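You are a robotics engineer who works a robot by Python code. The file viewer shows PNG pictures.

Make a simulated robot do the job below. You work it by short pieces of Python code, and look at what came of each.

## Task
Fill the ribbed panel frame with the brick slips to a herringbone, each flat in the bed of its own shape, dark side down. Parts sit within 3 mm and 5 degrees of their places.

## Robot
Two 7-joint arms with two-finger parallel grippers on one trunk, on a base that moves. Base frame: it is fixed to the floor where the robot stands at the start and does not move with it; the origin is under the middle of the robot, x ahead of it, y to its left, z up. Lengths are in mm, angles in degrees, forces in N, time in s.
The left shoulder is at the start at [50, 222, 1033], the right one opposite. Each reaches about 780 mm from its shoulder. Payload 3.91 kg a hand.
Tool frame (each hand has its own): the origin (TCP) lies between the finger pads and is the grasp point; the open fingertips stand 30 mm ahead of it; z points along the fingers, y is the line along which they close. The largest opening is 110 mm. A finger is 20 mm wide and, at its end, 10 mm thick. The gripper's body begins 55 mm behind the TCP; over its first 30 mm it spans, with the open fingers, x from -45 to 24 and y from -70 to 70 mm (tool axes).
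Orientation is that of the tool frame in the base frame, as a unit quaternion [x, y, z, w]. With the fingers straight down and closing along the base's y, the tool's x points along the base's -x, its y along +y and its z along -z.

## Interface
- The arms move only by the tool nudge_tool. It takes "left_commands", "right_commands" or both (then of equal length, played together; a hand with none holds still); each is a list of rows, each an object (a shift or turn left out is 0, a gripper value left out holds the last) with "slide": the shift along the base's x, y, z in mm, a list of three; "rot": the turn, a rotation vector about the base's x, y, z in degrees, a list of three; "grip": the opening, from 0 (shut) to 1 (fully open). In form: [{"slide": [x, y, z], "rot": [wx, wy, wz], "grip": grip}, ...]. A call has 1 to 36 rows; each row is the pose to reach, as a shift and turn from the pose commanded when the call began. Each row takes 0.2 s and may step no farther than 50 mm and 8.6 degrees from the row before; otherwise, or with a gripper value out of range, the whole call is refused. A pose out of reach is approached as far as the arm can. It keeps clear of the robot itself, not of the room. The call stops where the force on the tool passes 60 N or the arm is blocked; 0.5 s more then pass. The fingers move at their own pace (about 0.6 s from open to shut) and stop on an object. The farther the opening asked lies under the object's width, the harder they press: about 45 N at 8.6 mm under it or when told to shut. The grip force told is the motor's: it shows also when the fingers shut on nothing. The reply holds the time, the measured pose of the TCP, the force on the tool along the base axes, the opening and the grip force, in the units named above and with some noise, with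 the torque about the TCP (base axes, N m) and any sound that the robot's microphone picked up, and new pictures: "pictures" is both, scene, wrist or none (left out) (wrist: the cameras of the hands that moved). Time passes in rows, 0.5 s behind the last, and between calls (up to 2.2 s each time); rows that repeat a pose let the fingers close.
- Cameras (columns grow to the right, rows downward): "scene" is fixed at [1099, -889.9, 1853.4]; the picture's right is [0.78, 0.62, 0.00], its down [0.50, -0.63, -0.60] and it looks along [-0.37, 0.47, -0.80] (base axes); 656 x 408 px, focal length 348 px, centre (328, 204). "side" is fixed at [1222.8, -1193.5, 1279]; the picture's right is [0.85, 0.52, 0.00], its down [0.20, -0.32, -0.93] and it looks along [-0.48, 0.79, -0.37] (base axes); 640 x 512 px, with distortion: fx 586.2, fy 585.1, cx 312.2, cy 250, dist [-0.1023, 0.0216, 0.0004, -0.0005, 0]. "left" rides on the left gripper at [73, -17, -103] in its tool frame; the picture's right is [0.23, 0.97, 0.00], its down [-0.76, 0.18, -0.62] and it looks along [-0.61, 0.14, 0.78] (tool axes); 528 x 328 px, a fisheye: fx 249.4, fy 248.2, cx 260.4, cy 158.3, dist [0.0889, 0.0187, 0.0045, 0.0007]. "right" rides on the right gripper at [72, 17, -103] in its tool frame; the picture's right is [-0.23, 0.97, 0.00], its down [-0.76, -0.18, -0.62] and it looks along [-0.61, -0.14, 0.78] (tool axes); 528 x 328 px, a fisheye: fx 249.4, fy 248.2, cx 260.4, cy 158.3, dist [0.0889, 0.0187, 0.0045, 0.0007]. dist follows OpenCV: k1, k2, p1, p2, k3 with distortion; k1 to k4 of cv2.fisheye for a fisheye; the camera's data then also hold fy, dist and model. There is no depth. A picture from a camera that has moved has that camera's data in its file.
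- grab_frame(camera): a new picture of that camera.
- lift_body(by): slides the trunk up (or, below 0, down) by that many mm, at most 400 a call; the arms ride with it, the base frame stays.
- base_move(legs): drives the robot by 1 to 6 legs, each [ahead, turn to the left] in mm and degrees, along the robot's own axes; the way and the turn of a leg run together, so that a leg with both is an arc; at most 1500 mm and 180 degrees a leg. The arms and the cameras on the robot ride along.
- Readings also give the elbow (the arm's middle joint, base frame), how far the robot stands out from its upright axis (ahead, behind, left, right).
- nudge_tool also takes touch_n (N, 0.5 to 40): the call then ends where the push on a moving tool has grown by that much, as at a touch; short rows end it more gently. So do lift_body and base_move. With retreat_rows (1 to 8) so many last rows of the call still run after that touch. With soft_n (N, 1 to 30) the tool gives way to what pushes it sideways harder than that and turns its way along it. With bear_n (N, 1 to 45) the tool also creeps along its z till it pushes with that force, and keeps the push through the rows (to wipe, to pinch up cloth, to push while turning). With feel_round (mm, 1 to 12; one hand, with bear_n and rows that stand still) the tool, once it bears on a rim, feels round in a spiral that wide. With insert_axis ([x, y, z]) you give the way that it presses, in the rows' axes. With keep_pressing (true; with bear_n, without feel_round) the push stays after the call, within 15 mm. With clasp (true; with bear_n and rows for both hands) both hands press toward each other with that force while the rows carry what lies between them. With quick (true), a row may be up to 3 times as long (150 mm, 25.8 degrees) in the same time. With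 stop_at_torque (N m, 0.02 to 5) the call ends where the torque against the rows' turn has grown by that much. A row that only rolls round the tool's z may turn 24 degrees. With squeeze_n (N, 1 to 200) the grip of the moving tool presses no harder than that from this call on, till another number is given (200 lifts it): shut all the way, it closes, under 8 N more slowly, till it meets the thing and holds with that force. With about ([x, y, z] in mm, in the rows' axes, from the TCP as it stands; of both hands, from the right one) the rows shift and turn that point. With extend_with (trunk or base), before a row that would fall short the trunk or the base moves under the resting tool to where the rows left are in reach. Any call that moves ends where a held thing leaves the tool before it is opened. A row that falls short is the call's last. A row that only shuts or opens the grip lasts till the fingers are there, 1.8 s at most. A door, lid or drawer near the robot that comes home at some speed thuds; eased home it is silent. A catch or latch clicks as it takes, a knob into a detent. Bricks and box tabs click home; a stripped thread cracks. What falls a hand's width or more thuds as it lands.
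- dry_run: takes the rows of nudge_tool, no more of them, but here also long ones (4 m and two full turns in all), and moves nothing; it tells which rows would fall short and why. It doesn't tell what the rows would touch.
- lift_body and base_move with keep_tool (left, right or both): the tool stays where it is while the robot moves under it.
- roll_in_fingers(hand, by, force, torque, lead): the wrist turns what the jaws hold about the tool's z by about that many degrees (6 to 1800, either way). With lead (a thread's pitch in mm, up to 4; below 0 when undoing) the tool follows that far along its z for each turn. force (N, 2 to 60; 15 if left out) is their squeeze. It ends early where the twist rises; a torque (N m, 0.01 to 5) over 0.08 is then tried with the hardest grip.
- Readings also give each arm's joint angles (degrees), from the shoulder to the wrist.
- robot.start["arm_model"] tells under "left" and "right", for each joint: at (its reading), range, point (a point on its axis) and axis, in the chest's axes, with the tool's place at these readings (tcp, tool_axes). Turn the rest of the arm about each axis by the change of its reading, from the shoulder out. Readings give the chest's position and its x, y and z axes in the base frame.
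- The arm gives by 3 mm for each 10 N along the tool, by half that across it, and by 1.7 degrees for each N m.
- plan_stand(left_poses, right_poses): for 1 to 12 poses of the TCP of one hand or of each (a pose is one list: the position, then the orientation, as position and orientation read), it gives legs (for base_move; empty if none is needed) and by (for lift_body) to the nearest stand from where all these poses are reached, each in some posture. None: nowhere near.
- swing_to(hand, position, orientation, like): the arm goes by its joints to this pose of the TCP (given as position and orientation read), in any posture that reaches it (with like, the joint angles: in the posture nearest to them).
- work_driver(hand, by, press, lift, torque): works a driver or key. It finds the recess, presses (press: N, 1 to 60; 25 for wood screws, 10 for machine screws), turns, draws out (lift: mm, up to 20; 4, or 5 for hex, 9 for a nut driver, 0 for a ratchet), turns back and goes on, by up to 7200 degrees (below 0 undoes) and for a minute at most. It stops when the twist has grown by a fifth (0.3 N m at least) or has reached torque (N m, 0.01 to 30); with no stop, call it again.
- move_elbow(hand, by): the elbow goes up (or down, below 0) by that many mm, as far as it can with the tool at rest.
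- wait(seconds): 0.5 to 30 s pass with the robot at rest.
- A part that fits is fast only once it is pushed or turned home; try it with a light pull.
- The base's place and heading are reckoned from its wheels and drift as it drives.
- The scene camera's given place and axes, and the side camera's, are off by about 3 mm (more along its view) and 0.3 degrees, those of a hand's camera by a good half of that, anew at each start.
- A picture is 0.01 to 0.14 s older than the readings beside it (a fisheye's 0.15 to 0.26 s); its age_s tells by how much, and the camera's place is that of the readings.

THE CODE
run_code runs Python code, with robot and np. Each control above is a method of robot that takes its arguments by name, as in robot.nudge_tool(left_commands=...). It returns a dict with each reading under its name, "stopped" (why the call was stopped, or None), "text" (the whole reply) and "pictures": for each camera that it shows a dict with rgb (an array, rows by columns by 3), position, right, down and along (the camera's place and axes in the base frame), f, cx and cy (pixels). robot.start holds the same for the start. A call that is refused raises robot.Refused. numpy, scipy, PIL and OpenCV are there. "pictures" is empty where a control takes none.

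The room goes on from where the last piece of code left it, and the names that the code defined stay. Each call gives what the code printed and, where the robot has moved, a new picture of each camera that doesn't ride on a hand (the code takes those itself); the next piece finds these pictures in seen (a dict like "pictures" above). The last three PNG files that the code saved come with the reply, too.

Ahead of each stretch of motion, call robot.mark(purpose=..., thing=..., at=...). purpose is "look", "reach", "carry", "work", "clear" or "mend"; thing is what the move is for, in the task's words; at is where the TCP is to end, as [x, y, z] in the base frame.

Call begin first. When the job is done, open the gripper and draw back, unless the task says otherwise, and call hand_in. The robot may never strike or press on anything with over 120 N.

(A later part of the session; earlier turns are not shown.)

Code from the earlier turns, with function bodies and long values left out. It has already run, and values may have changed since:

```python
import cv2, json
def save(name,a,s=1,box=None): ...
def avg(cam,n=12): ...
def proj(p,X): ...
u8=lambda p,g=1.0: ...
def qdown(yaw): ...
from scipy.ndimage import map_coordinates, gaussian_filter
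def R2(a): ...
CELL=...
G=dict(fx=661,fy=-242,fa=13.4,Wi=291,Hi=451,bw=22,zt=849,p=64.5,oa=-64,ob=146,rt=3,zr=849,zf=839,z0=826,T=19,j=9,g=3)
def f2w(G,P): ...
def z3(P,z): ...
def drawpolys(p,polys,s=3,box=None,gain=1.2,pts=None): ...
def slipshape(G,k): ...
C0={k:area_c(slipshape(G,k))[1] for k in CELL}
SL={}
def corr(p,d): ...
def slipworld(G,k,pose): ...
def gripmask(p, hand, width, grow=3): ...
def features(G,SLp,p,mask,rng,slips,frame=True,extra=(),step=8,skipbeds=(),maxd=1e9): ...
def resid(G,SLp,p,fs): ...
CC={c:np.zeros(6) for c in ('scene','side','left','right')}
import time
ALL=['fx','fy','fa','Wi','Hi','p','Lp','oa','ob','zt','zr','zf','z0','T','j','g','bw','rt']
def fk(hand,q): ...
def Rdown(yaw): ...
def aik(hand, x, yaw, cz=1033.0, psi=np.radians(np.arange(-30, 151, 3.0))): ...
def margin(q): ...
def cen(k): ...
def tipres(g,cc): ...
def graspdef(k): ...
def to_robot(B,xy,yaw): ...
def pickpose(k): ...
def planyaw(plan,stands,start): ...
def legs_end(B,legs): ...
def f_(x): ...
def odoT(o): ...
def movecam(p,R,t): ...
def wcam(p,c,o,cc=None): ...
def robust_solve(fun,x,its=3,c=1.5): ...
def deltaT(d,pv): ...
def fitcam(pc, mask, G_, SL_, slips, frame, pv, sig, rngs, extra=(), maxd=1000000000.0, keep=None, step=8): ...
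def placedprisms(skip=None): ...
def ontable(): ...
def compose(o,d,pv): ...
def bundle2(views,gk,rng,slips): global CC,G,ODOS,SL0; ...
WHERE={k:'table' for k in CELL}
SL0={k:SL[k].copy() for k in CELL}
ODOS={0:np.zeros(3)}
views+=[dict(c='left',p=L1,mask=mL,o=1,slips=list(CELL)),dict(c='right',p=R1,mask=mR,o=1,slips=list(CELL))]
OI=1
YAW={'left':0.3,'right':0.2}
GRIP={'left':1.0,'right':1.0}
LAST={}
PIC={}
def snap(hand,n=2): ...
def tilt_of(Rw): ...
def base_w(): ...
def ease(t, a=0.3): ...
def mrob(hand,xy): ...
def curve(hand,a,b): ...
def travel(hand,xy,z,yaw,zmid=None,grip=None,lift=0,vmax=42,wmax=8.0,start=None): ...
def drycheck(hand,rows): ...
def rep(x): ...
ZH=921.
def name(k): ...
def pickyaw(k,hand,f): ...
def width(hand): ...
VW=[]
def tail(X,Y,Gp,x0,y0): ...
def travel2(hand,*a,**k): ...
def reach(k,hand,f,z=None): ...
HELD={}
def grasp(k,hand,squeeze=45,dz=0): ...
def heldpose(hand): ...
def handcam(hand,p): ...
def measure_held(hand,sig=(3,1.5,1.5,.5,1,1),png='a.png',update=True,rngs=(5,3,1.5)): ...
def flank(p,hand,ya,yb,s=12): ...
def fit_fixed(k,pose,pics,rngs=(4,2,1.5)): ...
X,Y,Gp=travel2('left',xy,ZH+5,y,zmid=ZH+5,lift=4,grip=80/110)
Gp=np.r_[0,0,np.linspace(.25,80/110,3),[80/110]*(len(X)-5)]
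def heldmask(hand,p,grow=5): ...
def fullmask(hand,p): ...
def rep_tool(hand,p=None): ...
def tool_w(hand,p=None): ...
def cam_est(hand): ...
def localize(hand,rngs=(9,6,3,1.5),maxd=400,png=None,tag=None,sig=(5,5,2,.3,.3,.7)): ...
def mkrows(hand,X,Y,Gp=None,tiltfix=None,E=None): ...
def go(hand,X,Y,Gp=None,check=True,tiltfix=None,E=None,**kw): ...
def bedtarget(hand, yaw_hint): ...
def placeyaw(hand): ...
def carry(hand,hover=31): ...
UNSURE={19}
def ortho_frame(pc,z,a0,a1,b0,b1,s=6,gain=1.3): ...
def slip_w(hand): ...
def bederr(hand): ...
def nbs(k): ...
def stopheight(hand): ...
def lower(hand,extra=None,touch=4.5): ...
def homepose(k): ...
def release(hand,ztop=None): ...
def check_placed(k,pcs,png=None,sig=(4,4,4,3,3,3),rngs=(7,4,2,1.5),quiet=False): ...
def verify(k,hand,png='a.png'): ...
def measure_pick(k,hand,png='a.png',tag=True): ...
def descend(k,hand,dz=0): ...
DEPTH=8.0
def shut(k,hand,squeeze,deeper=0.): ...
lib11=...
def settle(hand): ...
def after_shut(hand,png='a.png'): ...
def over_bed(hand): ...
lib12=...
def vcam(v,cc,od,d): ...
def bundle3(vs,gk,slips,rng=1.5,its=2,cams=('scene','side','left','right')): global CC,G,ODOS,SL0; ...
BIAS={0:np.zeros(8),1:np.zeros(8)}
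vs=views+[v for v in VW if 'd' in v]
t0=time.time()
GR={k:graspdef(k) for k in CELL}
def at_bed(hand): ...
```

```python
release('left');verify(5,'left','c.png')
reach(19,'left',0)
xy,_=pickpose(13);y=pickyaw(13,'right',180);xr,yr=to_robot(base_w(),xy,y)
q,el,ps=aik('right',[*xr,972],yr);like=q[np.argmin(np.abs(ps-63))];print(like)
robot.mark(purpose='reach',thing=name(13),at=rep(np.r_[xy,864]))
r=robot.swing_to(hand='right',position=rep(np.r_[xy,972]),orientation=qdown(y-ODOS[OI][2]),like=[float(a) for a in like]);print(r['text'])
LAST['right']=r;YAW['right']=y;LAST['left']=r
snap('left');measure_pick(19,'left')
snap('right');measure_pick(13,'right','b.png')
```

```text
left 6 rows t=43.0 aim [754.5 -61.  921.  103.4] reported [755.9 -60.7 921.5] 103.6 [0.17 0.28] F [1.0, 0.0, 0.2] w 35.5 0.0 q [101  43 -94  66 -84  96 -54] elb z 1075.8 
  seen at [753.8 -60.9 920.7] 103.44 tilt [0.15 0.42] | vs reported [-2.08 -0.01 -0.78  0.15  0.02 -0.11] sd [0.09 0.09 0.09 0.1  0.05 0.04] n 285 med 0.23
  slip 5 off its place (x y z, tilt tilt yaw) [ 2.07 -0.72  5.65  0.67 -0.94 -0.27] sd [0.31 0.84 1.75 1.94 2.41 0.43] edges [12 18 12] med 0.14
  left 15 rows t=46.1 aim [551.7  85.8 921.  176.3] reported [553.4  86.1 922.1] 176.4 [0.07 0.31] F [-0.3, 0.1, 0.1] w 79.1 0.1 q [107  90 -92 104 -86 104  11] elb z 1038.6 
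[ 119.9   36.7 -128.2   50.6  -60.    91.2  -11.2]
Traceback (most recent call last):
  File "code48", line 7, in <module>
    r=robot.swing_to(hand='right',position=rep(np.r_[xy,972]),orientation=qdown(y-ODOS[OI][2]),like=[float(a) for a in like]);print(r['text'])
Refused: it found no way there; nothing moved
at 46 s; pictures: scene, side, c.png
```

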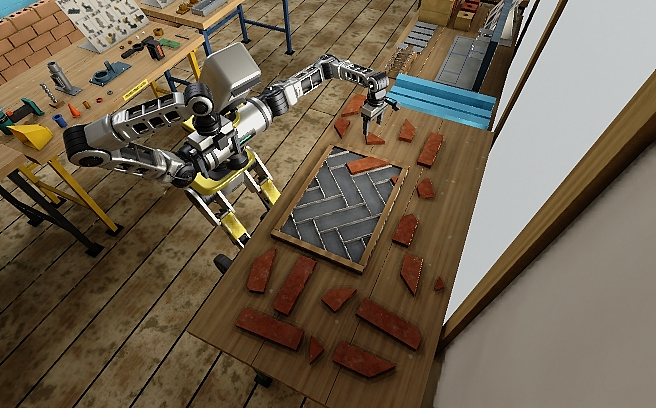

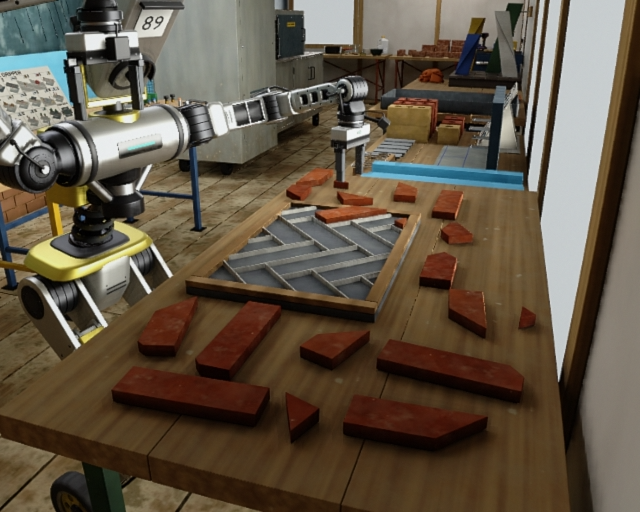

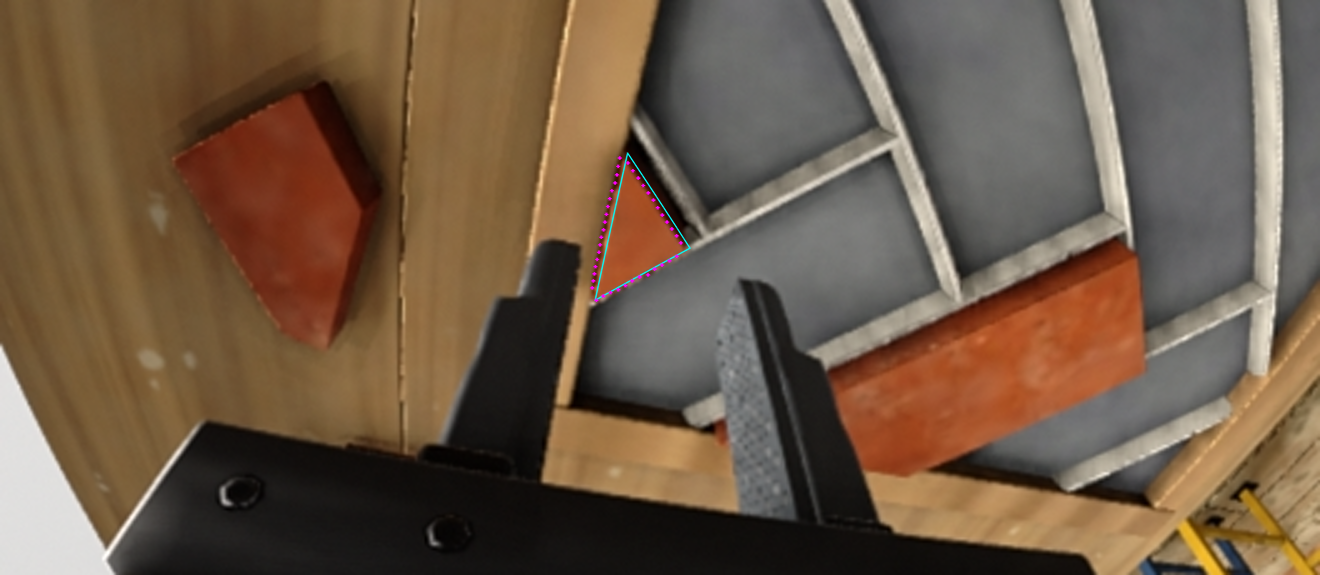

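```python
Sx=avg('scene',6);Dx=avg('side',8)
v5=[v for v in VW if v.get('tag')==('after',5)][0];p5=vcam(v5,CC,ODOS,v5['d'])
fx=[(corr(Dx,CC['side']),None),(corr(Sx,CC['scene']),None)]
check_placed(5,[(p5,v5['mask'])]+fx,rngs=(4,2,1.5));check_placed(5,[(p5,v5['mask'])],sig=(4,4,.01,.01,.01,3))
v3=[v for v in VW if v.get('tag')==('after',3)][0];check_placed(3,[(vcam(v3,CC,ODOS,v3['d']),v3['mask']),(p5,v5['mask'])]+fx,rngs=(4,2,1.5))
def homepolys(ks,dz=0): return [(z3(slipworld(G,k,homepose(k)),G['zf']+G['T']+dz),(0,255,255)) for k in ks]
save('a.png',np.vstack([drawpolys(fx[0][0],P,14,(330,198,430,238),1.5) for P in (homepolys([3,5]),[])]))
save('b.png',u8(v5['p'],1.4),10,(210,35,310,135))
```

```text
slip 5 off its place (x y z, tilt tilt yaw) [ 0.57  1.29  0.27  0.   -0.13  0.02] sd [0.14 0.27 0.55 1.31 2.08 0.46] edges [21 21 21] med 0.14
  slip 5 off its place (x y z, tilt tilt yaw) [ 1.54  0.81  0.    0.   -0.   -0.19] sd [0.14 0.2  0.01 0.01 0.01 0.43] edges [12 18 10] med 0.26
  slip 3 off its place (x y z, tilt tilt yaw) [-0.39 -0.26  1.08  0.21 -0.48 -0.66] sd [0.09 0.11 0.1  0.16 0.17 0.07] edges [ 48 120  52 110] med 0.22
at 46 s; pictures: a.png, b.png
```

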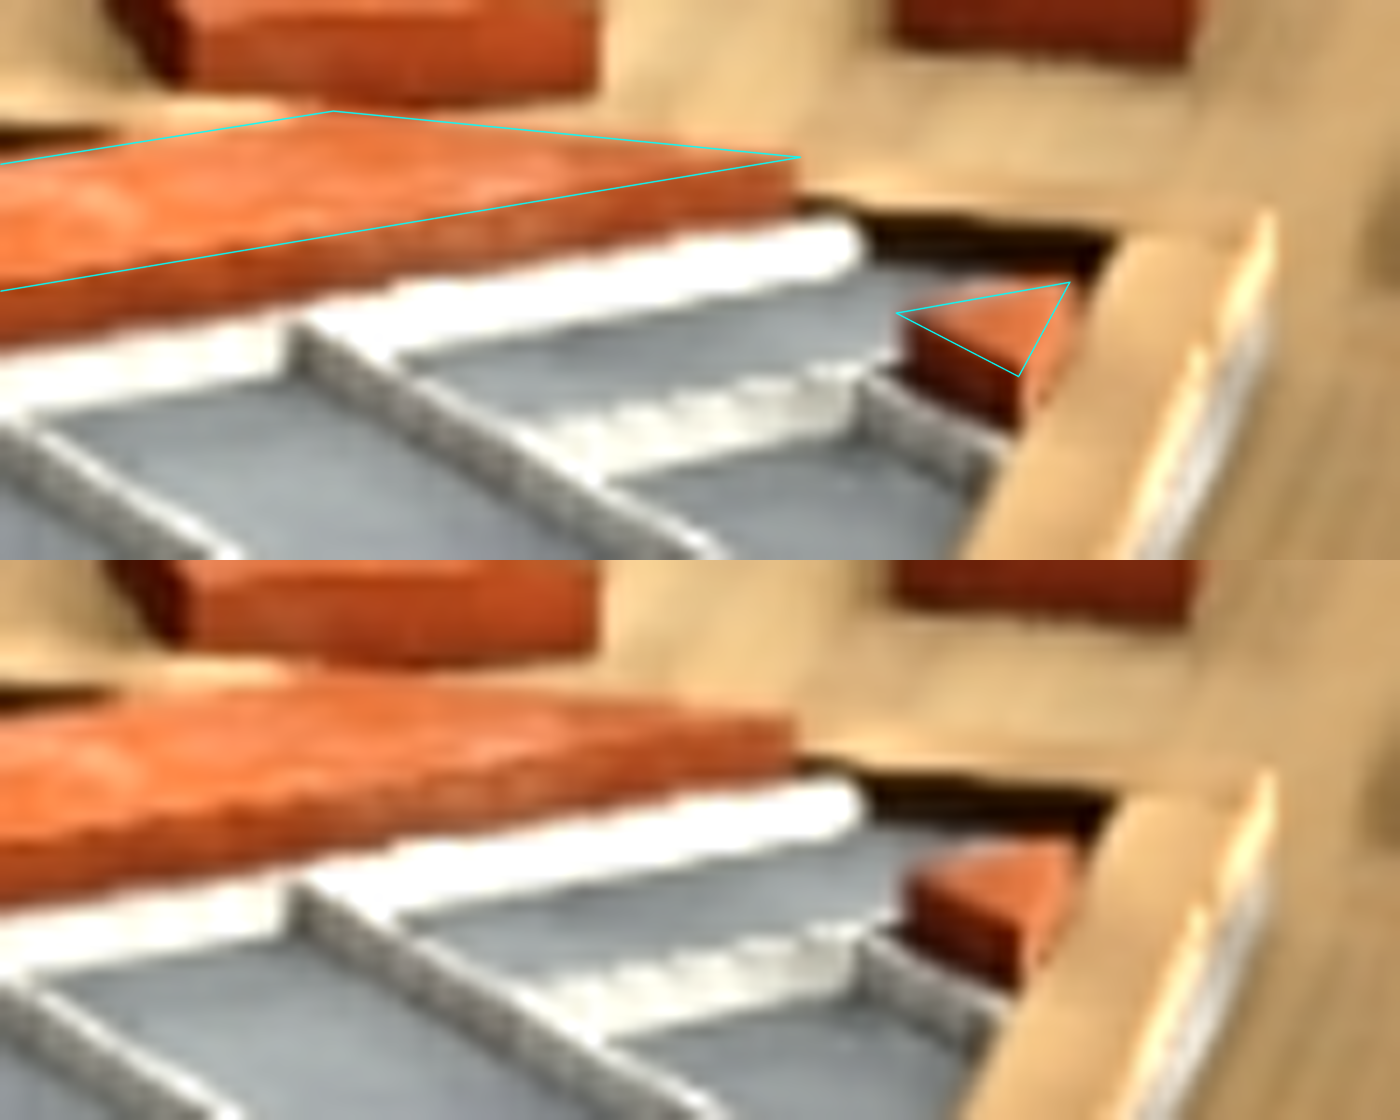

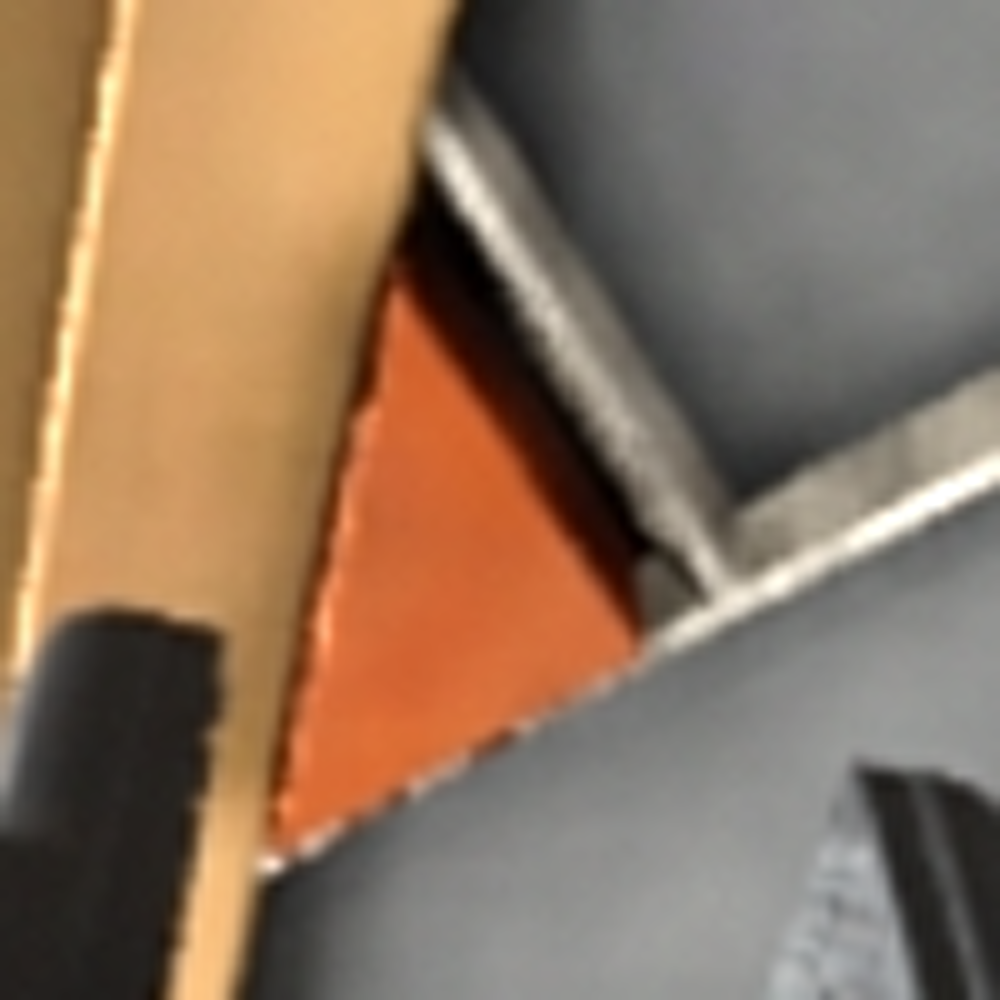

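```python
G['zf']=837.7
q0=np.array(LAST['left']['right_joint angles']);x0=fk('right',q0)[0]+[0,0,1033];out=[]
for fr in (0.5,0.6,0.7,0.8,0.9,1.0):
  for z in (960,1000,1040,1080):
    xt=x0[:2]+(xr-x0[:2])*fr;q,el,ps=aik('right',[*xt,z],yr)
    for i in range(14,44,3):
        if margin(q[i:i+1]).min()<8: continue
        F=[fk('right',q0+(q[i]-q0)*s) for s in np.linspace(0,1,13)];P=np.array([f[0] for f in F])+[0,0,1033];a=P[-1]-P[0];a/=np.linalg.norm(a)
        dev=np.linalg.norm(np.cross(P-P[0],a),axis=1).max();tl=max(np.degrees(np.arccos(-f[1][2,2])) for f in F)
        out.append((fr,z,ps[i],dev,z-P[:,2].min(),tl,max(np.abs(P[:,1])),min(P[:,0])))
out=np.array(out)
for fr in (0.6,0.8,1.0):
    for z in (960,1000,1040,1080):
        o_=out[(out[:,0]==fr)&(out[:,1]==z)];print(o_[np.argmin(o_[:,3]/200+o_[:,4]/50)])
xy,_=pickpose(13)
X,Y,Gp=travel2('right',xy,ZH+8,y,grip=.73);print(drycheck('right',mkrows('right',X,Y,Gp)))
```

```text
code50:10: RuntimeWarning: invalid value encountered in arccos
  dev=np.linalg.norm(np.cross(P-P[0],a),axis=1).max();tl=max(np.degrees(np.arccos(-f[1][2,2])) for f in F)
[  0.6 960.   75.  155.5   0.3  38.9 372.7 226.7]
[   0.6 1000.    84.   161.5    3.9   36.2  381.9  226.7]
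[   0.6 1040.    84.   162.5   11.1   38.6  384.1  226.7]
[   0.6 1080.    75.   157.8   25.5   45.   380.6  226.7]
[  0.8 960.   93.  183.4   5.2  33.9 427.4 226.7]
[   0.8 1000.    93.   183.9   12.3   36.3  429.4  226.7]
[   0.8 1040.    84.   178.6   29.9   42.6  423.5  226.7]
[   0.8 1080.    75.   173.7   52.    48.6  417.6  226.7]
[  1.  960.   93.  208.6  25.9  42.2 477.1 226.7]
[   1.  1000.    93.   210.1   43.5   44.5  481.9  226.7]
[   1.  1040.    75.   196.2   80.    52.9  467.8  226.7]
Traceback (most recent call last):
  File "code50", line 15, in <module>
    o_=out[(out[:,0]==fr)&(out[:,1]==z)];print(o_[np.argmin(o_[:,3]/200+o_[:,4]/50)])
                                                  ~~~~~~~~~^^^^^^^^^^^^^^^^^^^^^^^^
ValueError: attempt to get argmin of an empty sequence
at 46 s; pictures: none, as the robot has not moved
```

```python
xy,_=pickpose(12);y=pickyaw(12,'right',180);xr,yr=to_robot(base_w(),xy,y);z=945;print(xr,yr)
q,el,ps=aik('right',[*xr,z],yr);best=None
for i in range(20,46,2):
    F=[fk('right',q0+(q[i]-q0)*s) for s in np.linspace(0,1,21)];P=np.array([f[0] for f in F])+[0,0,1033];a=P[-1]-P[0];a/=np.linalg.norm(a)
    dev=np.linalg.norm(np.cross(P-P[0],a),axis=1).max();low=min(((f[1]@np.array([[sx*10,sy*68,30] for sx in (1,-1) for sy in (1,-1)]).T).T+f[0])[:,2].min() for f in F)+1033
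    print(ps[i].round(),q[i],round(dev),round(z-P[:,2].min()),round(low))
like=q[np.argmin(np.abs(ps-75))]
robot.mark(purpose='reach',thing=name(12),at=rep(np.r_[xy,864]))
r=robot.swing_to(hand='right',position=rep(np.r_[xy,z]),orientation=qdown(y-ODOS[OI][2]),like=[float(a) for a in like]);print(r['text'])
LAST['right']=r;YAW['right']=y;LAST['left']=r
snap('left');measure_pick(19,'left')
snap('right');measure_pick(12,'right','b.png')
```

```text
[ 524.2 -225.2] -76.86176580430583
30.0 [ 135.8   18.  -155.7   76.3  -31.7   68.4  -83.8] 167 37 873
36.0 [ 134.    21.2 -150.3   76.3  -37.5   70.6  -80.5] 172 31 880
42.0 [ 131.9   24.3 -144.7   76.3  -43.2   73.   -77.5] 178 26 887
48.0 [ 129.4   27.2 -138.9   76.3  -48.6   75.7  -74.7] 184 21 892
54.0 [ 126.5   29.8 -132.7   76.3  -53.8   78.6  -72.3] 189 17 897
60.0 [ 123.2   32.1 -126.3   76.3  -58.8   81.8  -70.2] 194 13 900
66.0 [ 119.6   34.1 -119.5   76.3  -63.7   85.1  -68.4] 200 10 902
72.0 [ 115.6   35.7 -112.5   76.3  -68.5   88.5  -66.8] 206 8 904
78.0 [ 111.3   36.8 -105.2   76.3  -73.1   92.1  -65.6] 211 7 906
84.0 [106.8  37.6 -97.7  76.3 -77.7  95.7 -64.6] 216 6 907
90.0 [102.2  37.8 -90.1  76.3 -82.3  99.4 -64. ] 221 5 907
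96.0 [ 97.6  37.6 -82.5  76.3 -86.9 103.2 -63.6] 226 5 907
102.0 [ 93.1  36.9 -75.   76.3 -91.6 106.9 -63.6] 231 5 907
time: 51.1
left_position: [551.8, 81.8, 920.8]
left_orientation: [1.0, -0.026, -0.001, -0.002]
left_contact_force: [0.8, 0.7, -0.1]
left_moment: [0.0, -0.04, 0.02]
left_gripper_width: 79.1
left_finger_force: 0.2
left_joint angles: [104.5, 89.7, -90.0, 104.2, -86.4, 104.2, 11.7]
left_elbow: [278.3, 131.6, 1036.7]
right_position: [733.3, -610.5, 944.8]
right_orientation: [0.619, 0.785, -0.001, 0.0]
right_contact_force: [-0.2, 0.0, 0.4]
right_moment: [0.01, 0.0, -0.02]
right_gripper_width: 110.1
right_finger_force: 0.1
right_joint angles: [111.8, 36.7, -106.2, 76.1, -72.5, 91.6, -66.1]
right_elbow: [494.5, -769.2, 1122.3]
trunk travel left (down, up): [-275.0, 207.0]
robot x, y, heading: [208.6, -388.7, 0.3]
stands out: [596.0, 293.0, 574.0, 454.0]
chest position: [207.7, -387.3, 1034.5]
chest axes: [[1.0, 0.0041, 0.0], [-0.0041, 1.0, -0.0001], [0.0, 0.0001, 1.0]]
  seen at [552.4  86.  922.5] 176.74 tilt [-0.07  0.23] | vs reported [-2.65 -0.26  0.61  0.06  0.06 -0.15] sd [0.36 0.31 0.53 0.08 0.17 0.11] n 188 med 0.16
  slip 19 vs model [ 0.59  1.3  -0.13] sd [0.17 0.08 0.12] edges [44 31 14] med 0.13 | in hand frame [ 0.12 -1.01 -0.56] depth -51.61
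  seen at [ 733.8 -608.6  943.8] -76.62 tilt [-0.08  0.38] | vs reported [-2.34 -2.41 -1.38  0.46 -0.02 -0.17] sd [0.07 0.13 0.1  0.08 0.05 0.04] n 385 med 0.17
  slip 12 vs model [ 0.08 -0.37  0.01] sd [0.08 0.2  0.08] edges [17 62  0 62  5] med 0.24 | in hand frame [-1.47  3.08 -0.09] depth -72.94
at 51 s; pictures: scene, side, a.png, b.png
```

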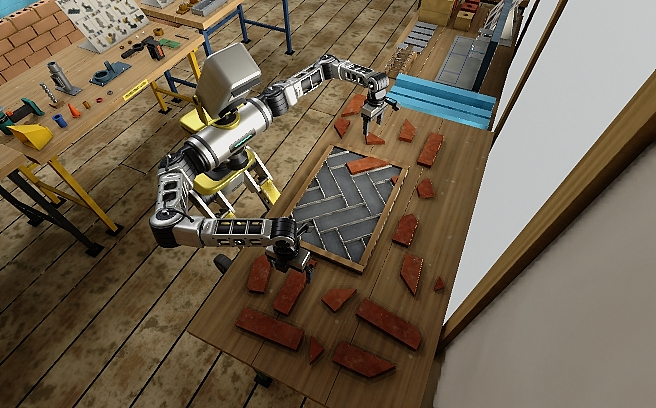

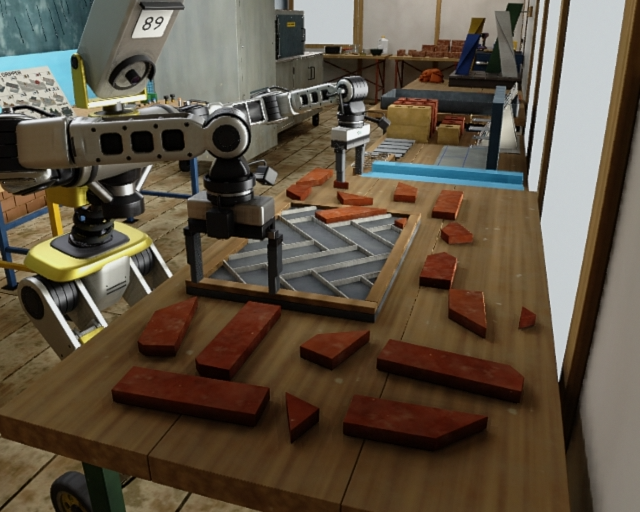

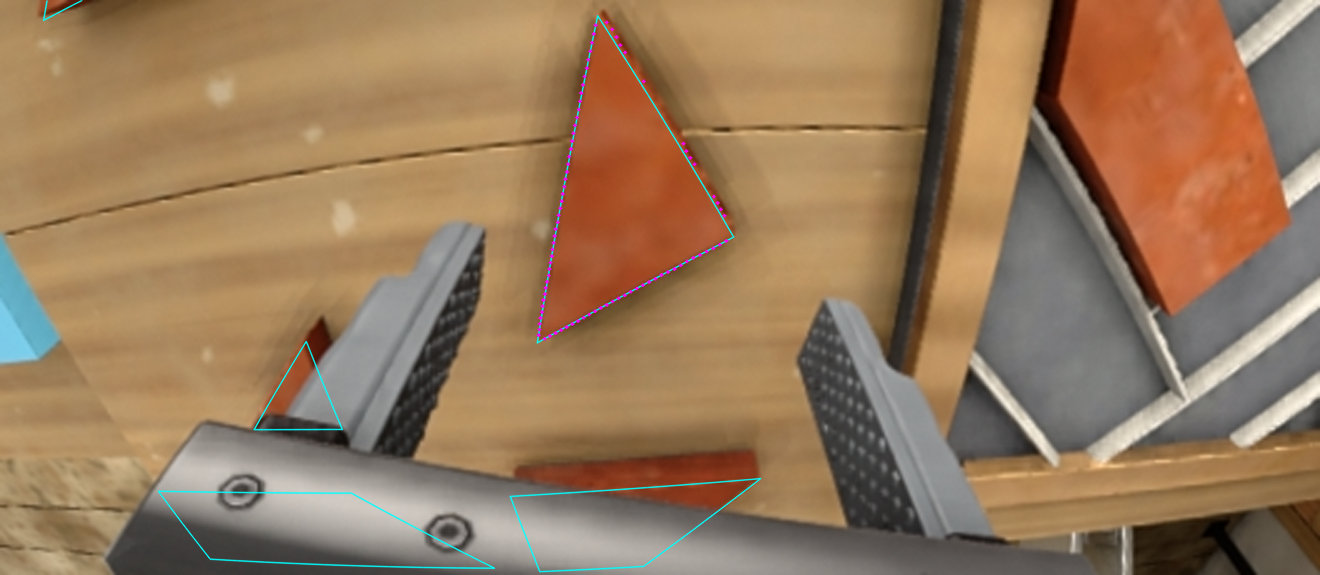

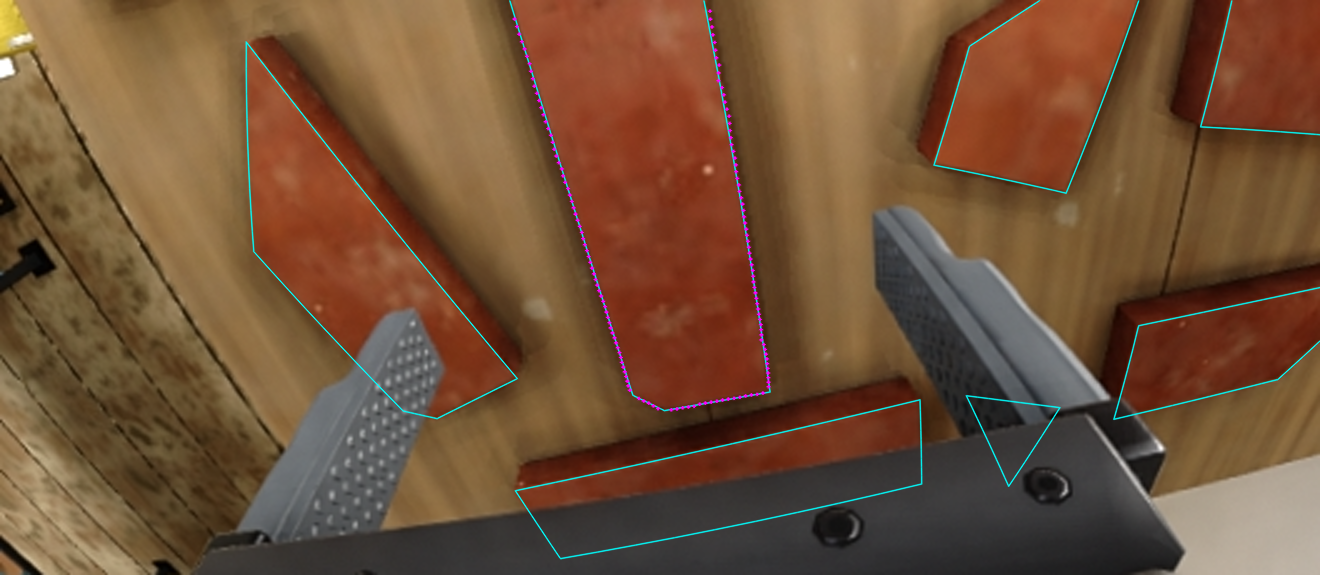

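```python
lib13=r'''
def descend(k,hand,dz=0):
    x0,Rw,y0=tool_w(hand);xy,a=pickpose(k);y=y0+(a-y0+90)%180-90;z=G['z0']+G['T']+30-DEPTH+dz;tl=tilt_of(Rw)
    u=np.array([.12,.42,.74,.92,.985,1]);h=np.array([.25,.65,.92,1,1,1])
    X=np.c_[x0[:2]+h[:,None]*(xy-x0[:2]),x0[2]+u*(z-x0[2])];Y=y0+h*(y-y0)
    E=0.6*np.array([-tl[1],tl[0],0]) if np.hypot(*tl)>.45 else None
    g=(GR[k][2]+24)/110;TEX[k]=slip_texture(k,cam_est(hand),SL[k],G['z0']+G['T'],fullmask(hand,PIC[hand]))
    return go(hand,X,Y,np.full(6,g) if abs(g-GRIP[hand])>.03 else None,tiltfix=h,E=E)
TEX={}
def slip_texture(k,pc,pose,z,mask,s=3):
    c,a,w=GR[k];A,B=np.meshgrid(np.arange(-100,100,1/s),np.arange(-25,25,1/s));Pl=np.stack([A,B],-1)@R2(a).T+c
    P=slipshape(G,k);e=np.roll(P,-1,0)-P;n=np.stack([e[:,1],-e[:,0]],1);n/=np.linalg.norm(n,axis=1)[:,None];ok=((Pl@n.T-(n*P).sum(1))<-3).all(-1)
    uv=proj(pc,z3((Pl-C0[k])@R2(pose[2]).T+pose[:2],z)).astype(np.float32)
    ok&=(uv[...,0]>2)&(uv[...,0]<525)&(uv[...,1]>2)&(uv[...,1]<325);ok&=cv2.remap(mask.astype(np.uint8),uv[...,0],uv[...,1],cv2.INTER_NEAREST)==0
    im=cv2.remap(np.float32(pc['rgb']),uv[...,0],uv[...,1],cv2.INTER_CUBIC);I=np.log(np.maximum(im[...,1]+im[...,2],5));o=ok.astype(float)
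    f=lambda sg:gaussian_filter(I*o,sg)/(gaussian_filter(o,sg)+1e-6)
    return (f(.8*s)-f(4*s))*o,ok
def texture_shift(hand,s=3):
    # where the held slip's own mottling lies against the picture from above the table: shift along the hand's look
    H=HELD[hand];k=H['k'];p=PIC[hand];d=H['d'];pv=d[:3];R,t=deltaT(np.r_[0,0,0,-d[3:5],0],pv)
    T1,o1=slip_texture(k,movecam(handcam(hand,p),R,t),heldpose(hand),d[2],gripmask(p,hand,width(hand)+3,4));T0,o0=TEX[k];C=np.zeros((13,31))
    for i,dy in enumerate(range(-6,7)):
        for j,dx in enumerate(range(-15,16)):
            a=np.roll(T0,(dy,dx),(0,1));o=np.roll(o0,(dy,dx),(0,1))&o1;C[i,j]=(a*T1)[o].sum()/np.sqrt((a*a)[o].sum()*(T1*T1)[o].sum()+1e-12)
    i,j=np.unravel_index(C.argmax(),C.shape);jj=np.clip(j,1,29);sub=.5*(C[i,jj-1]-C[i,jj+1])/(C[i,jj-1]-2*C[i,jj]+C[i,jj+1])
    sg=1 if H['flip']==0 else -1;sh=sg*np.array([jj-15+sub,i-6])/s
    print('  texture: in-hand x',round(d[0]+sh[0],2),'y',round(d[1]+sh[1],2),'corr',round(C.max(),2));return d[0]+sh[0],C.max()
def grip_checked(k,hand,squeeze):
    measure_pick(k,hand,None,False);x,Rw,y=tool_w(hand);xy,a=pickpose(k);dep=G['z0']+G['T']+30-x[2];rel=(xy-x[:2])@R2(y)
    if not(5.3<dep<11 and np.abs(rel).max()<4.5): raise RuntimeError('not in place for the grip: %s %s'%(dep,rel))
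    r=shut(k,hand,squeeze)
    if abs(width(hand)-GR[k][2])>2: raise RuntimeError('grip width is wrong')
    after_shut(hand);texture_shift(hand)
'''
exec(lib13)
robot.mark(purpose='reach',thing=name(12),at=rep(np.r_[pickpose(12)[0],863]))
descend(12,'right');grip_checked(12,'right',18)
```

```text
right 6 rows t=52.6 aim [ 736.4 -606.5  862.9  -76.7] reported [ 739.8 -603.3  862.2] -76.5 [-0.12 -0.01] F [0.7, 1.0, 0.3] w 81.2 0.0 q [ 104   37 -108   79  -77   83  -64] elb z 1086.0 
  seen at [ 736.6 -607.4  863.5] -76.63 tilt [-0.   -0.12] | vs reported [-3.1  -4.1   1.29 -0.11 -0.12 -0.13] sd [0.06 0.12 0.06 0.07 0.03 0.04] n 235 med 0.12
  slip 12 vs model [ 0.01  0.02 -0.05] sd [0.69 2.92 0.06] edges [ 0 48  0 55] med 0.12 | in hand frame [-0.91  0.02 -0.12] depth 7.38
  shut t=54.4 w 57.1 of 56.8 17.3 F [-1.2, -0.1, -0.4] [0.01, 0.02, 0.01] predicted in hand [ -0.96   0.   -22.62   0.     0.11   0.  ] 
  seen at [ 736.8 -607.4  862.3] -76.67 tilt [-0.09 -0.16] | vs reported [-2.73 -4.05  0.18 -0.13 -0.1  -0.18] sd [0.15 0.13 0.07 0.07 0.05 0.05] n 178 med 0.09
  by the table [ -0.98  -0.   -21.44   0.12   0.13   0.  ] depth 8.6
  in hand [ -0.99   0.34 -21.26  -0.03   0.14  -0.13] sd [1.   0.06 0.18 0.2  0.17 0.08] edges [ 0 35  0 39] med 0.17
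  texture: in-hand x -1.08 y 0.34 corr 0.91
at 54 s; pictures: scene, side, a.png
```

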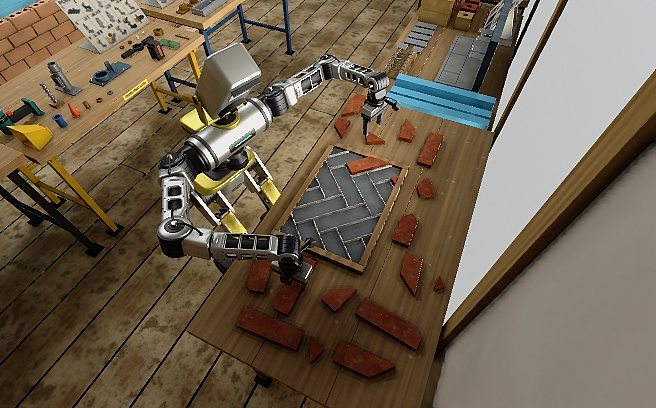

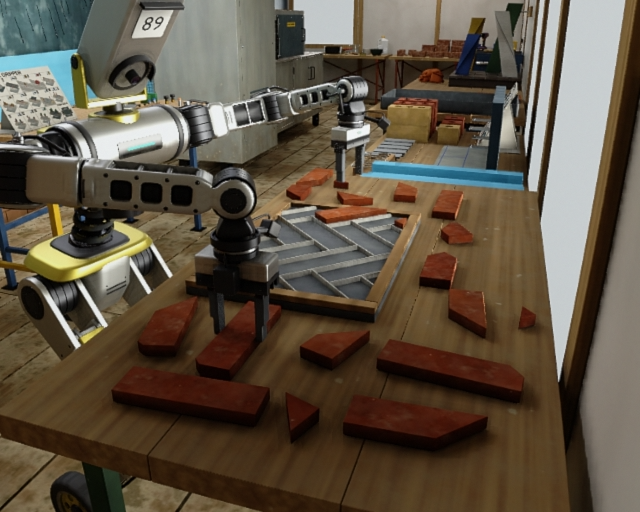

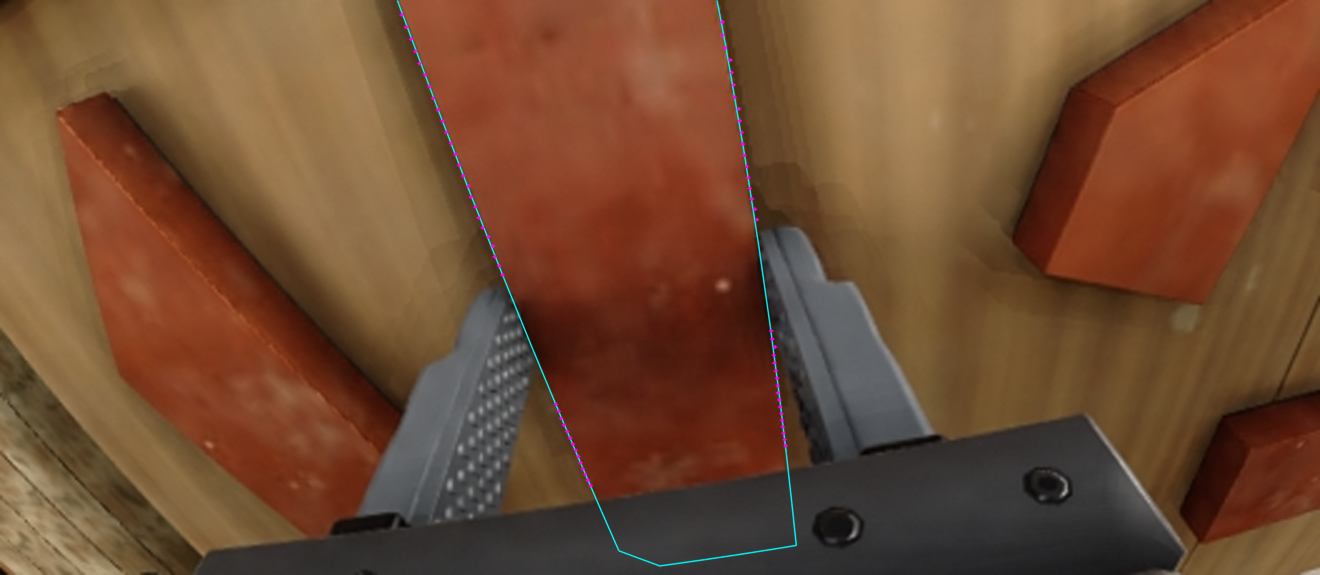

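```python
carry('right');over_bed('right');texture_shift('right')
```

```text
right 15 rows t=57.9 aim [ 614.6 -337.3  909.2 -121.6] reported [ 617.8 -334.6  909.9] -121.8 [0.12 0.13] F [0.5, -0.2, -3.9] w 57.1 16.6 q [ 114    5 -105   87  -66   79   19] elb z 1147.1 
  in hand [ -0.99   0.28 -21.38   0.04   0.08  -0.2 ] sd [0.7  0.06 0.21 0.38 0.25 0.08] edges [ 0 36  0 39] med 0.07
  seen at [ 614.7 -337.8  910.2] -121.89 tilt [ 0.12 -0.02] | vs reported [-3.11 -3.32  0.52 -0.13 -0.01 -0.06] sd [0.15 0.16 0.15 0.13 0.19 0.04] n 106 med 0.15
  F [1.8, -0.4, -3.5] w 57.1 off bed [ 0.18 -0.43 31.9 ] -0.35 slip tilt [-0.2  -0.03]
  texture: in-hand x -1.07 y 0.28 corr 0.94
at 58 s; pictures: scene, side, b.png, a.png
```

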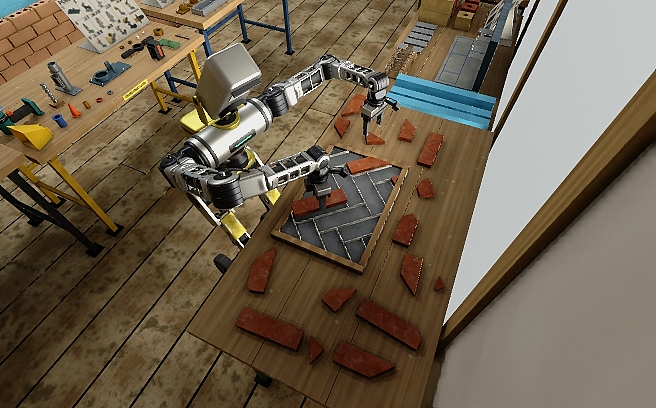

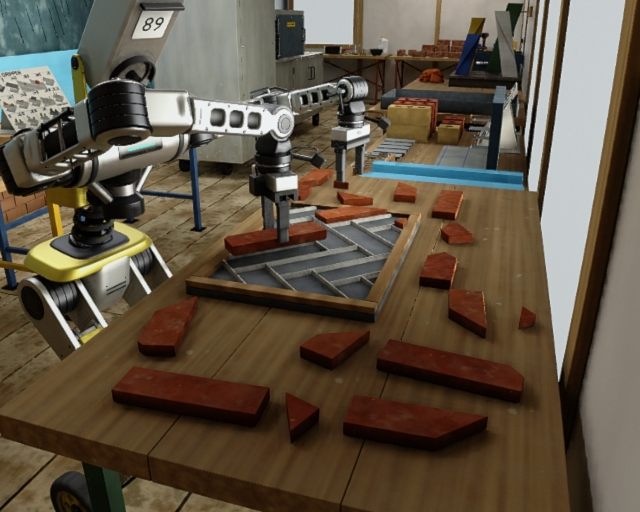

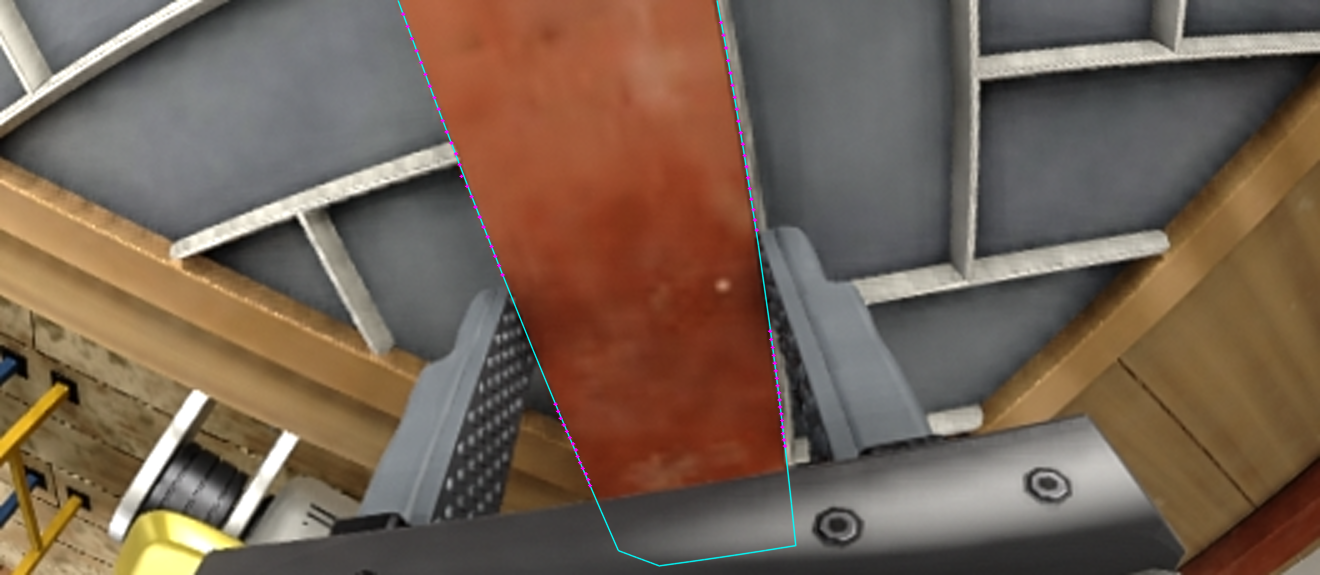

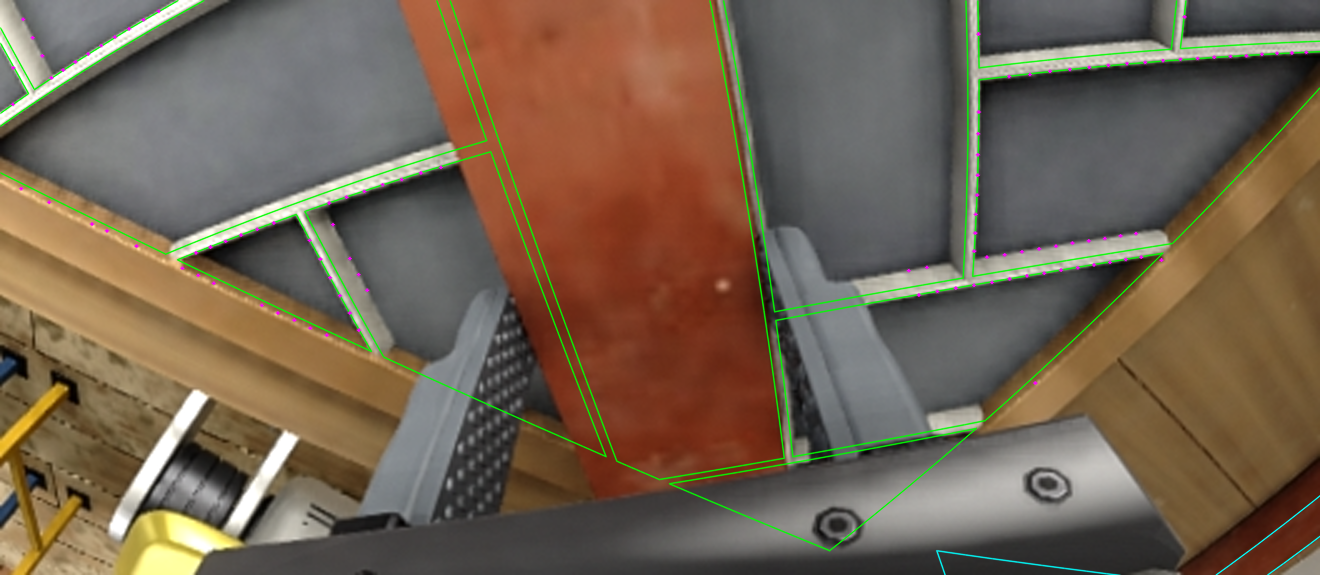

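```python
lib14=r'''
def lay(hand,extra=None):
    k=HELD[hand]['k'];r=lower(hand,extra);e,ey,tl=at_bed(hand);hs=stopheight(hand)
    if not(e[2]<hs+2.8 and np.hypot(*e[:2])<2.1 and abs(ey)<1.0 and np.hypot(*tl)<1.5): raise RuntimeError('not well down in the bed')
    release(hand);verify(k,hand,'c.png')
def hand_views(k,n=3):
    c=f2w(G,cen(k));L=[v for v in VW if 'd' in v and v['tag'][0] in('after',) and v['tag'][1]==k][-1:]
    return [(vcam(v,CC,ODOS,v['d']),v['mask']) for v in L]
def recheck(ks,n=4):
    global Sx,Dx
    Sx=avg('scene',n);Dx=avg('side',n)
    for k in ks: check_placed(k,hand_views(k)+[(corr(Dx,CC['side']),None),(corr(Sx,CC['scene']),None)],rngs=(4,2,1.5))
def to_pick(k,hand,f,png='a.png'):
    reach(k,hand,f,z=928 if k in(7,8,12,13) else None);settle(hand);measure_pick(k,hand,png)
'''
exec(lib14)
lay('right');reach(13,'right',180,z=928);recheck([12])
```

```text
off bed [ 0.18 -0.43 31.9 ] -0.35 slip tilt [-0.2  -0.03] stop height 0 neighbours []
  right 9 rows t=60.3 aim [ 614.6 -337.3  877.7 -121.5] reported [ 616.7 -333.6  878.5] -121.6 [ 0.3  -0.02] F [1.9, -0.8, -2.7] w 57.1 17.2 q [ 111    4 -107   89  -68   76   20] elb z 1132.2 
  in hand [ -0.98   0.47 -21.41   0.02   0.49  -0.12] sd [0.7  0.06 0.21 0.38 0.25 0.08] edges [ 0 35  0 39] med 0.1
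  seen at [ 613.7 -336.8  879.7] -121.64 tilt [0.41 0.02] | vs reported [-2.96 -3.21  1.15  0.04 -0.11 -0.08] sd [0.14 0.14 0.14 0.13 0.15 0.04] n 95 med 0.16
  off bed [-0.4   0.58  1.35] -0.03 slip tilt [-0.68 -0.43] stop height 0
  right 6 rows t=62.1 aim [ 613.7 -336.8  921.  -121.6] reported [ 614.9 -332.5  919.3] -121.5 [ 0.39 -0.  ] F [0.8, 0.1, -0.5] w 68.7 0.1 q [ 114    5 -104   87  -65   80   19] elb z 1151.2 
  seen at [ 612.6 -335.9  918.7] -121.58 tilt [ 0.45 -0.  ] | vs reported [-2.24 -3.32 -0.63  0.   -0.06 -0.04] sd [0.09 0.09 0.14 0.1  0.13 0.03] n 160 med 0.16
  slip 12 off its place (x y z, tilt tilt yaw) [-0.23  0.86  1.27  0.26 -0.14 -0.06] sd [0.51 0.73 0.85 1.52 2.43 0.06] edges [ 0 63  0 64  4] med 0.1
  right 17 rows t=65.9 aim [ 771.4 -754.9  928.  -162.5] reported [ 776.5 -752.1  928.4] -162.1 [-0.13  0.1 ] F [1.1, 0.3, -0.5] w 80.8 0.1 q [ 111   40 -117   53  -70   90   -8] elb z 1113.2 
  slip 12 off its place (x y z, tilt tilt yaw) [-0.7   0.23  0.34  0.17  0.23 -0.  ] sd [0.23 0.36 0.13 0.21 0.25 0.06] edges [  5 127  19 123   5] med 0.16
at 66 s; pictures: scene, side, a.png, c.png
```

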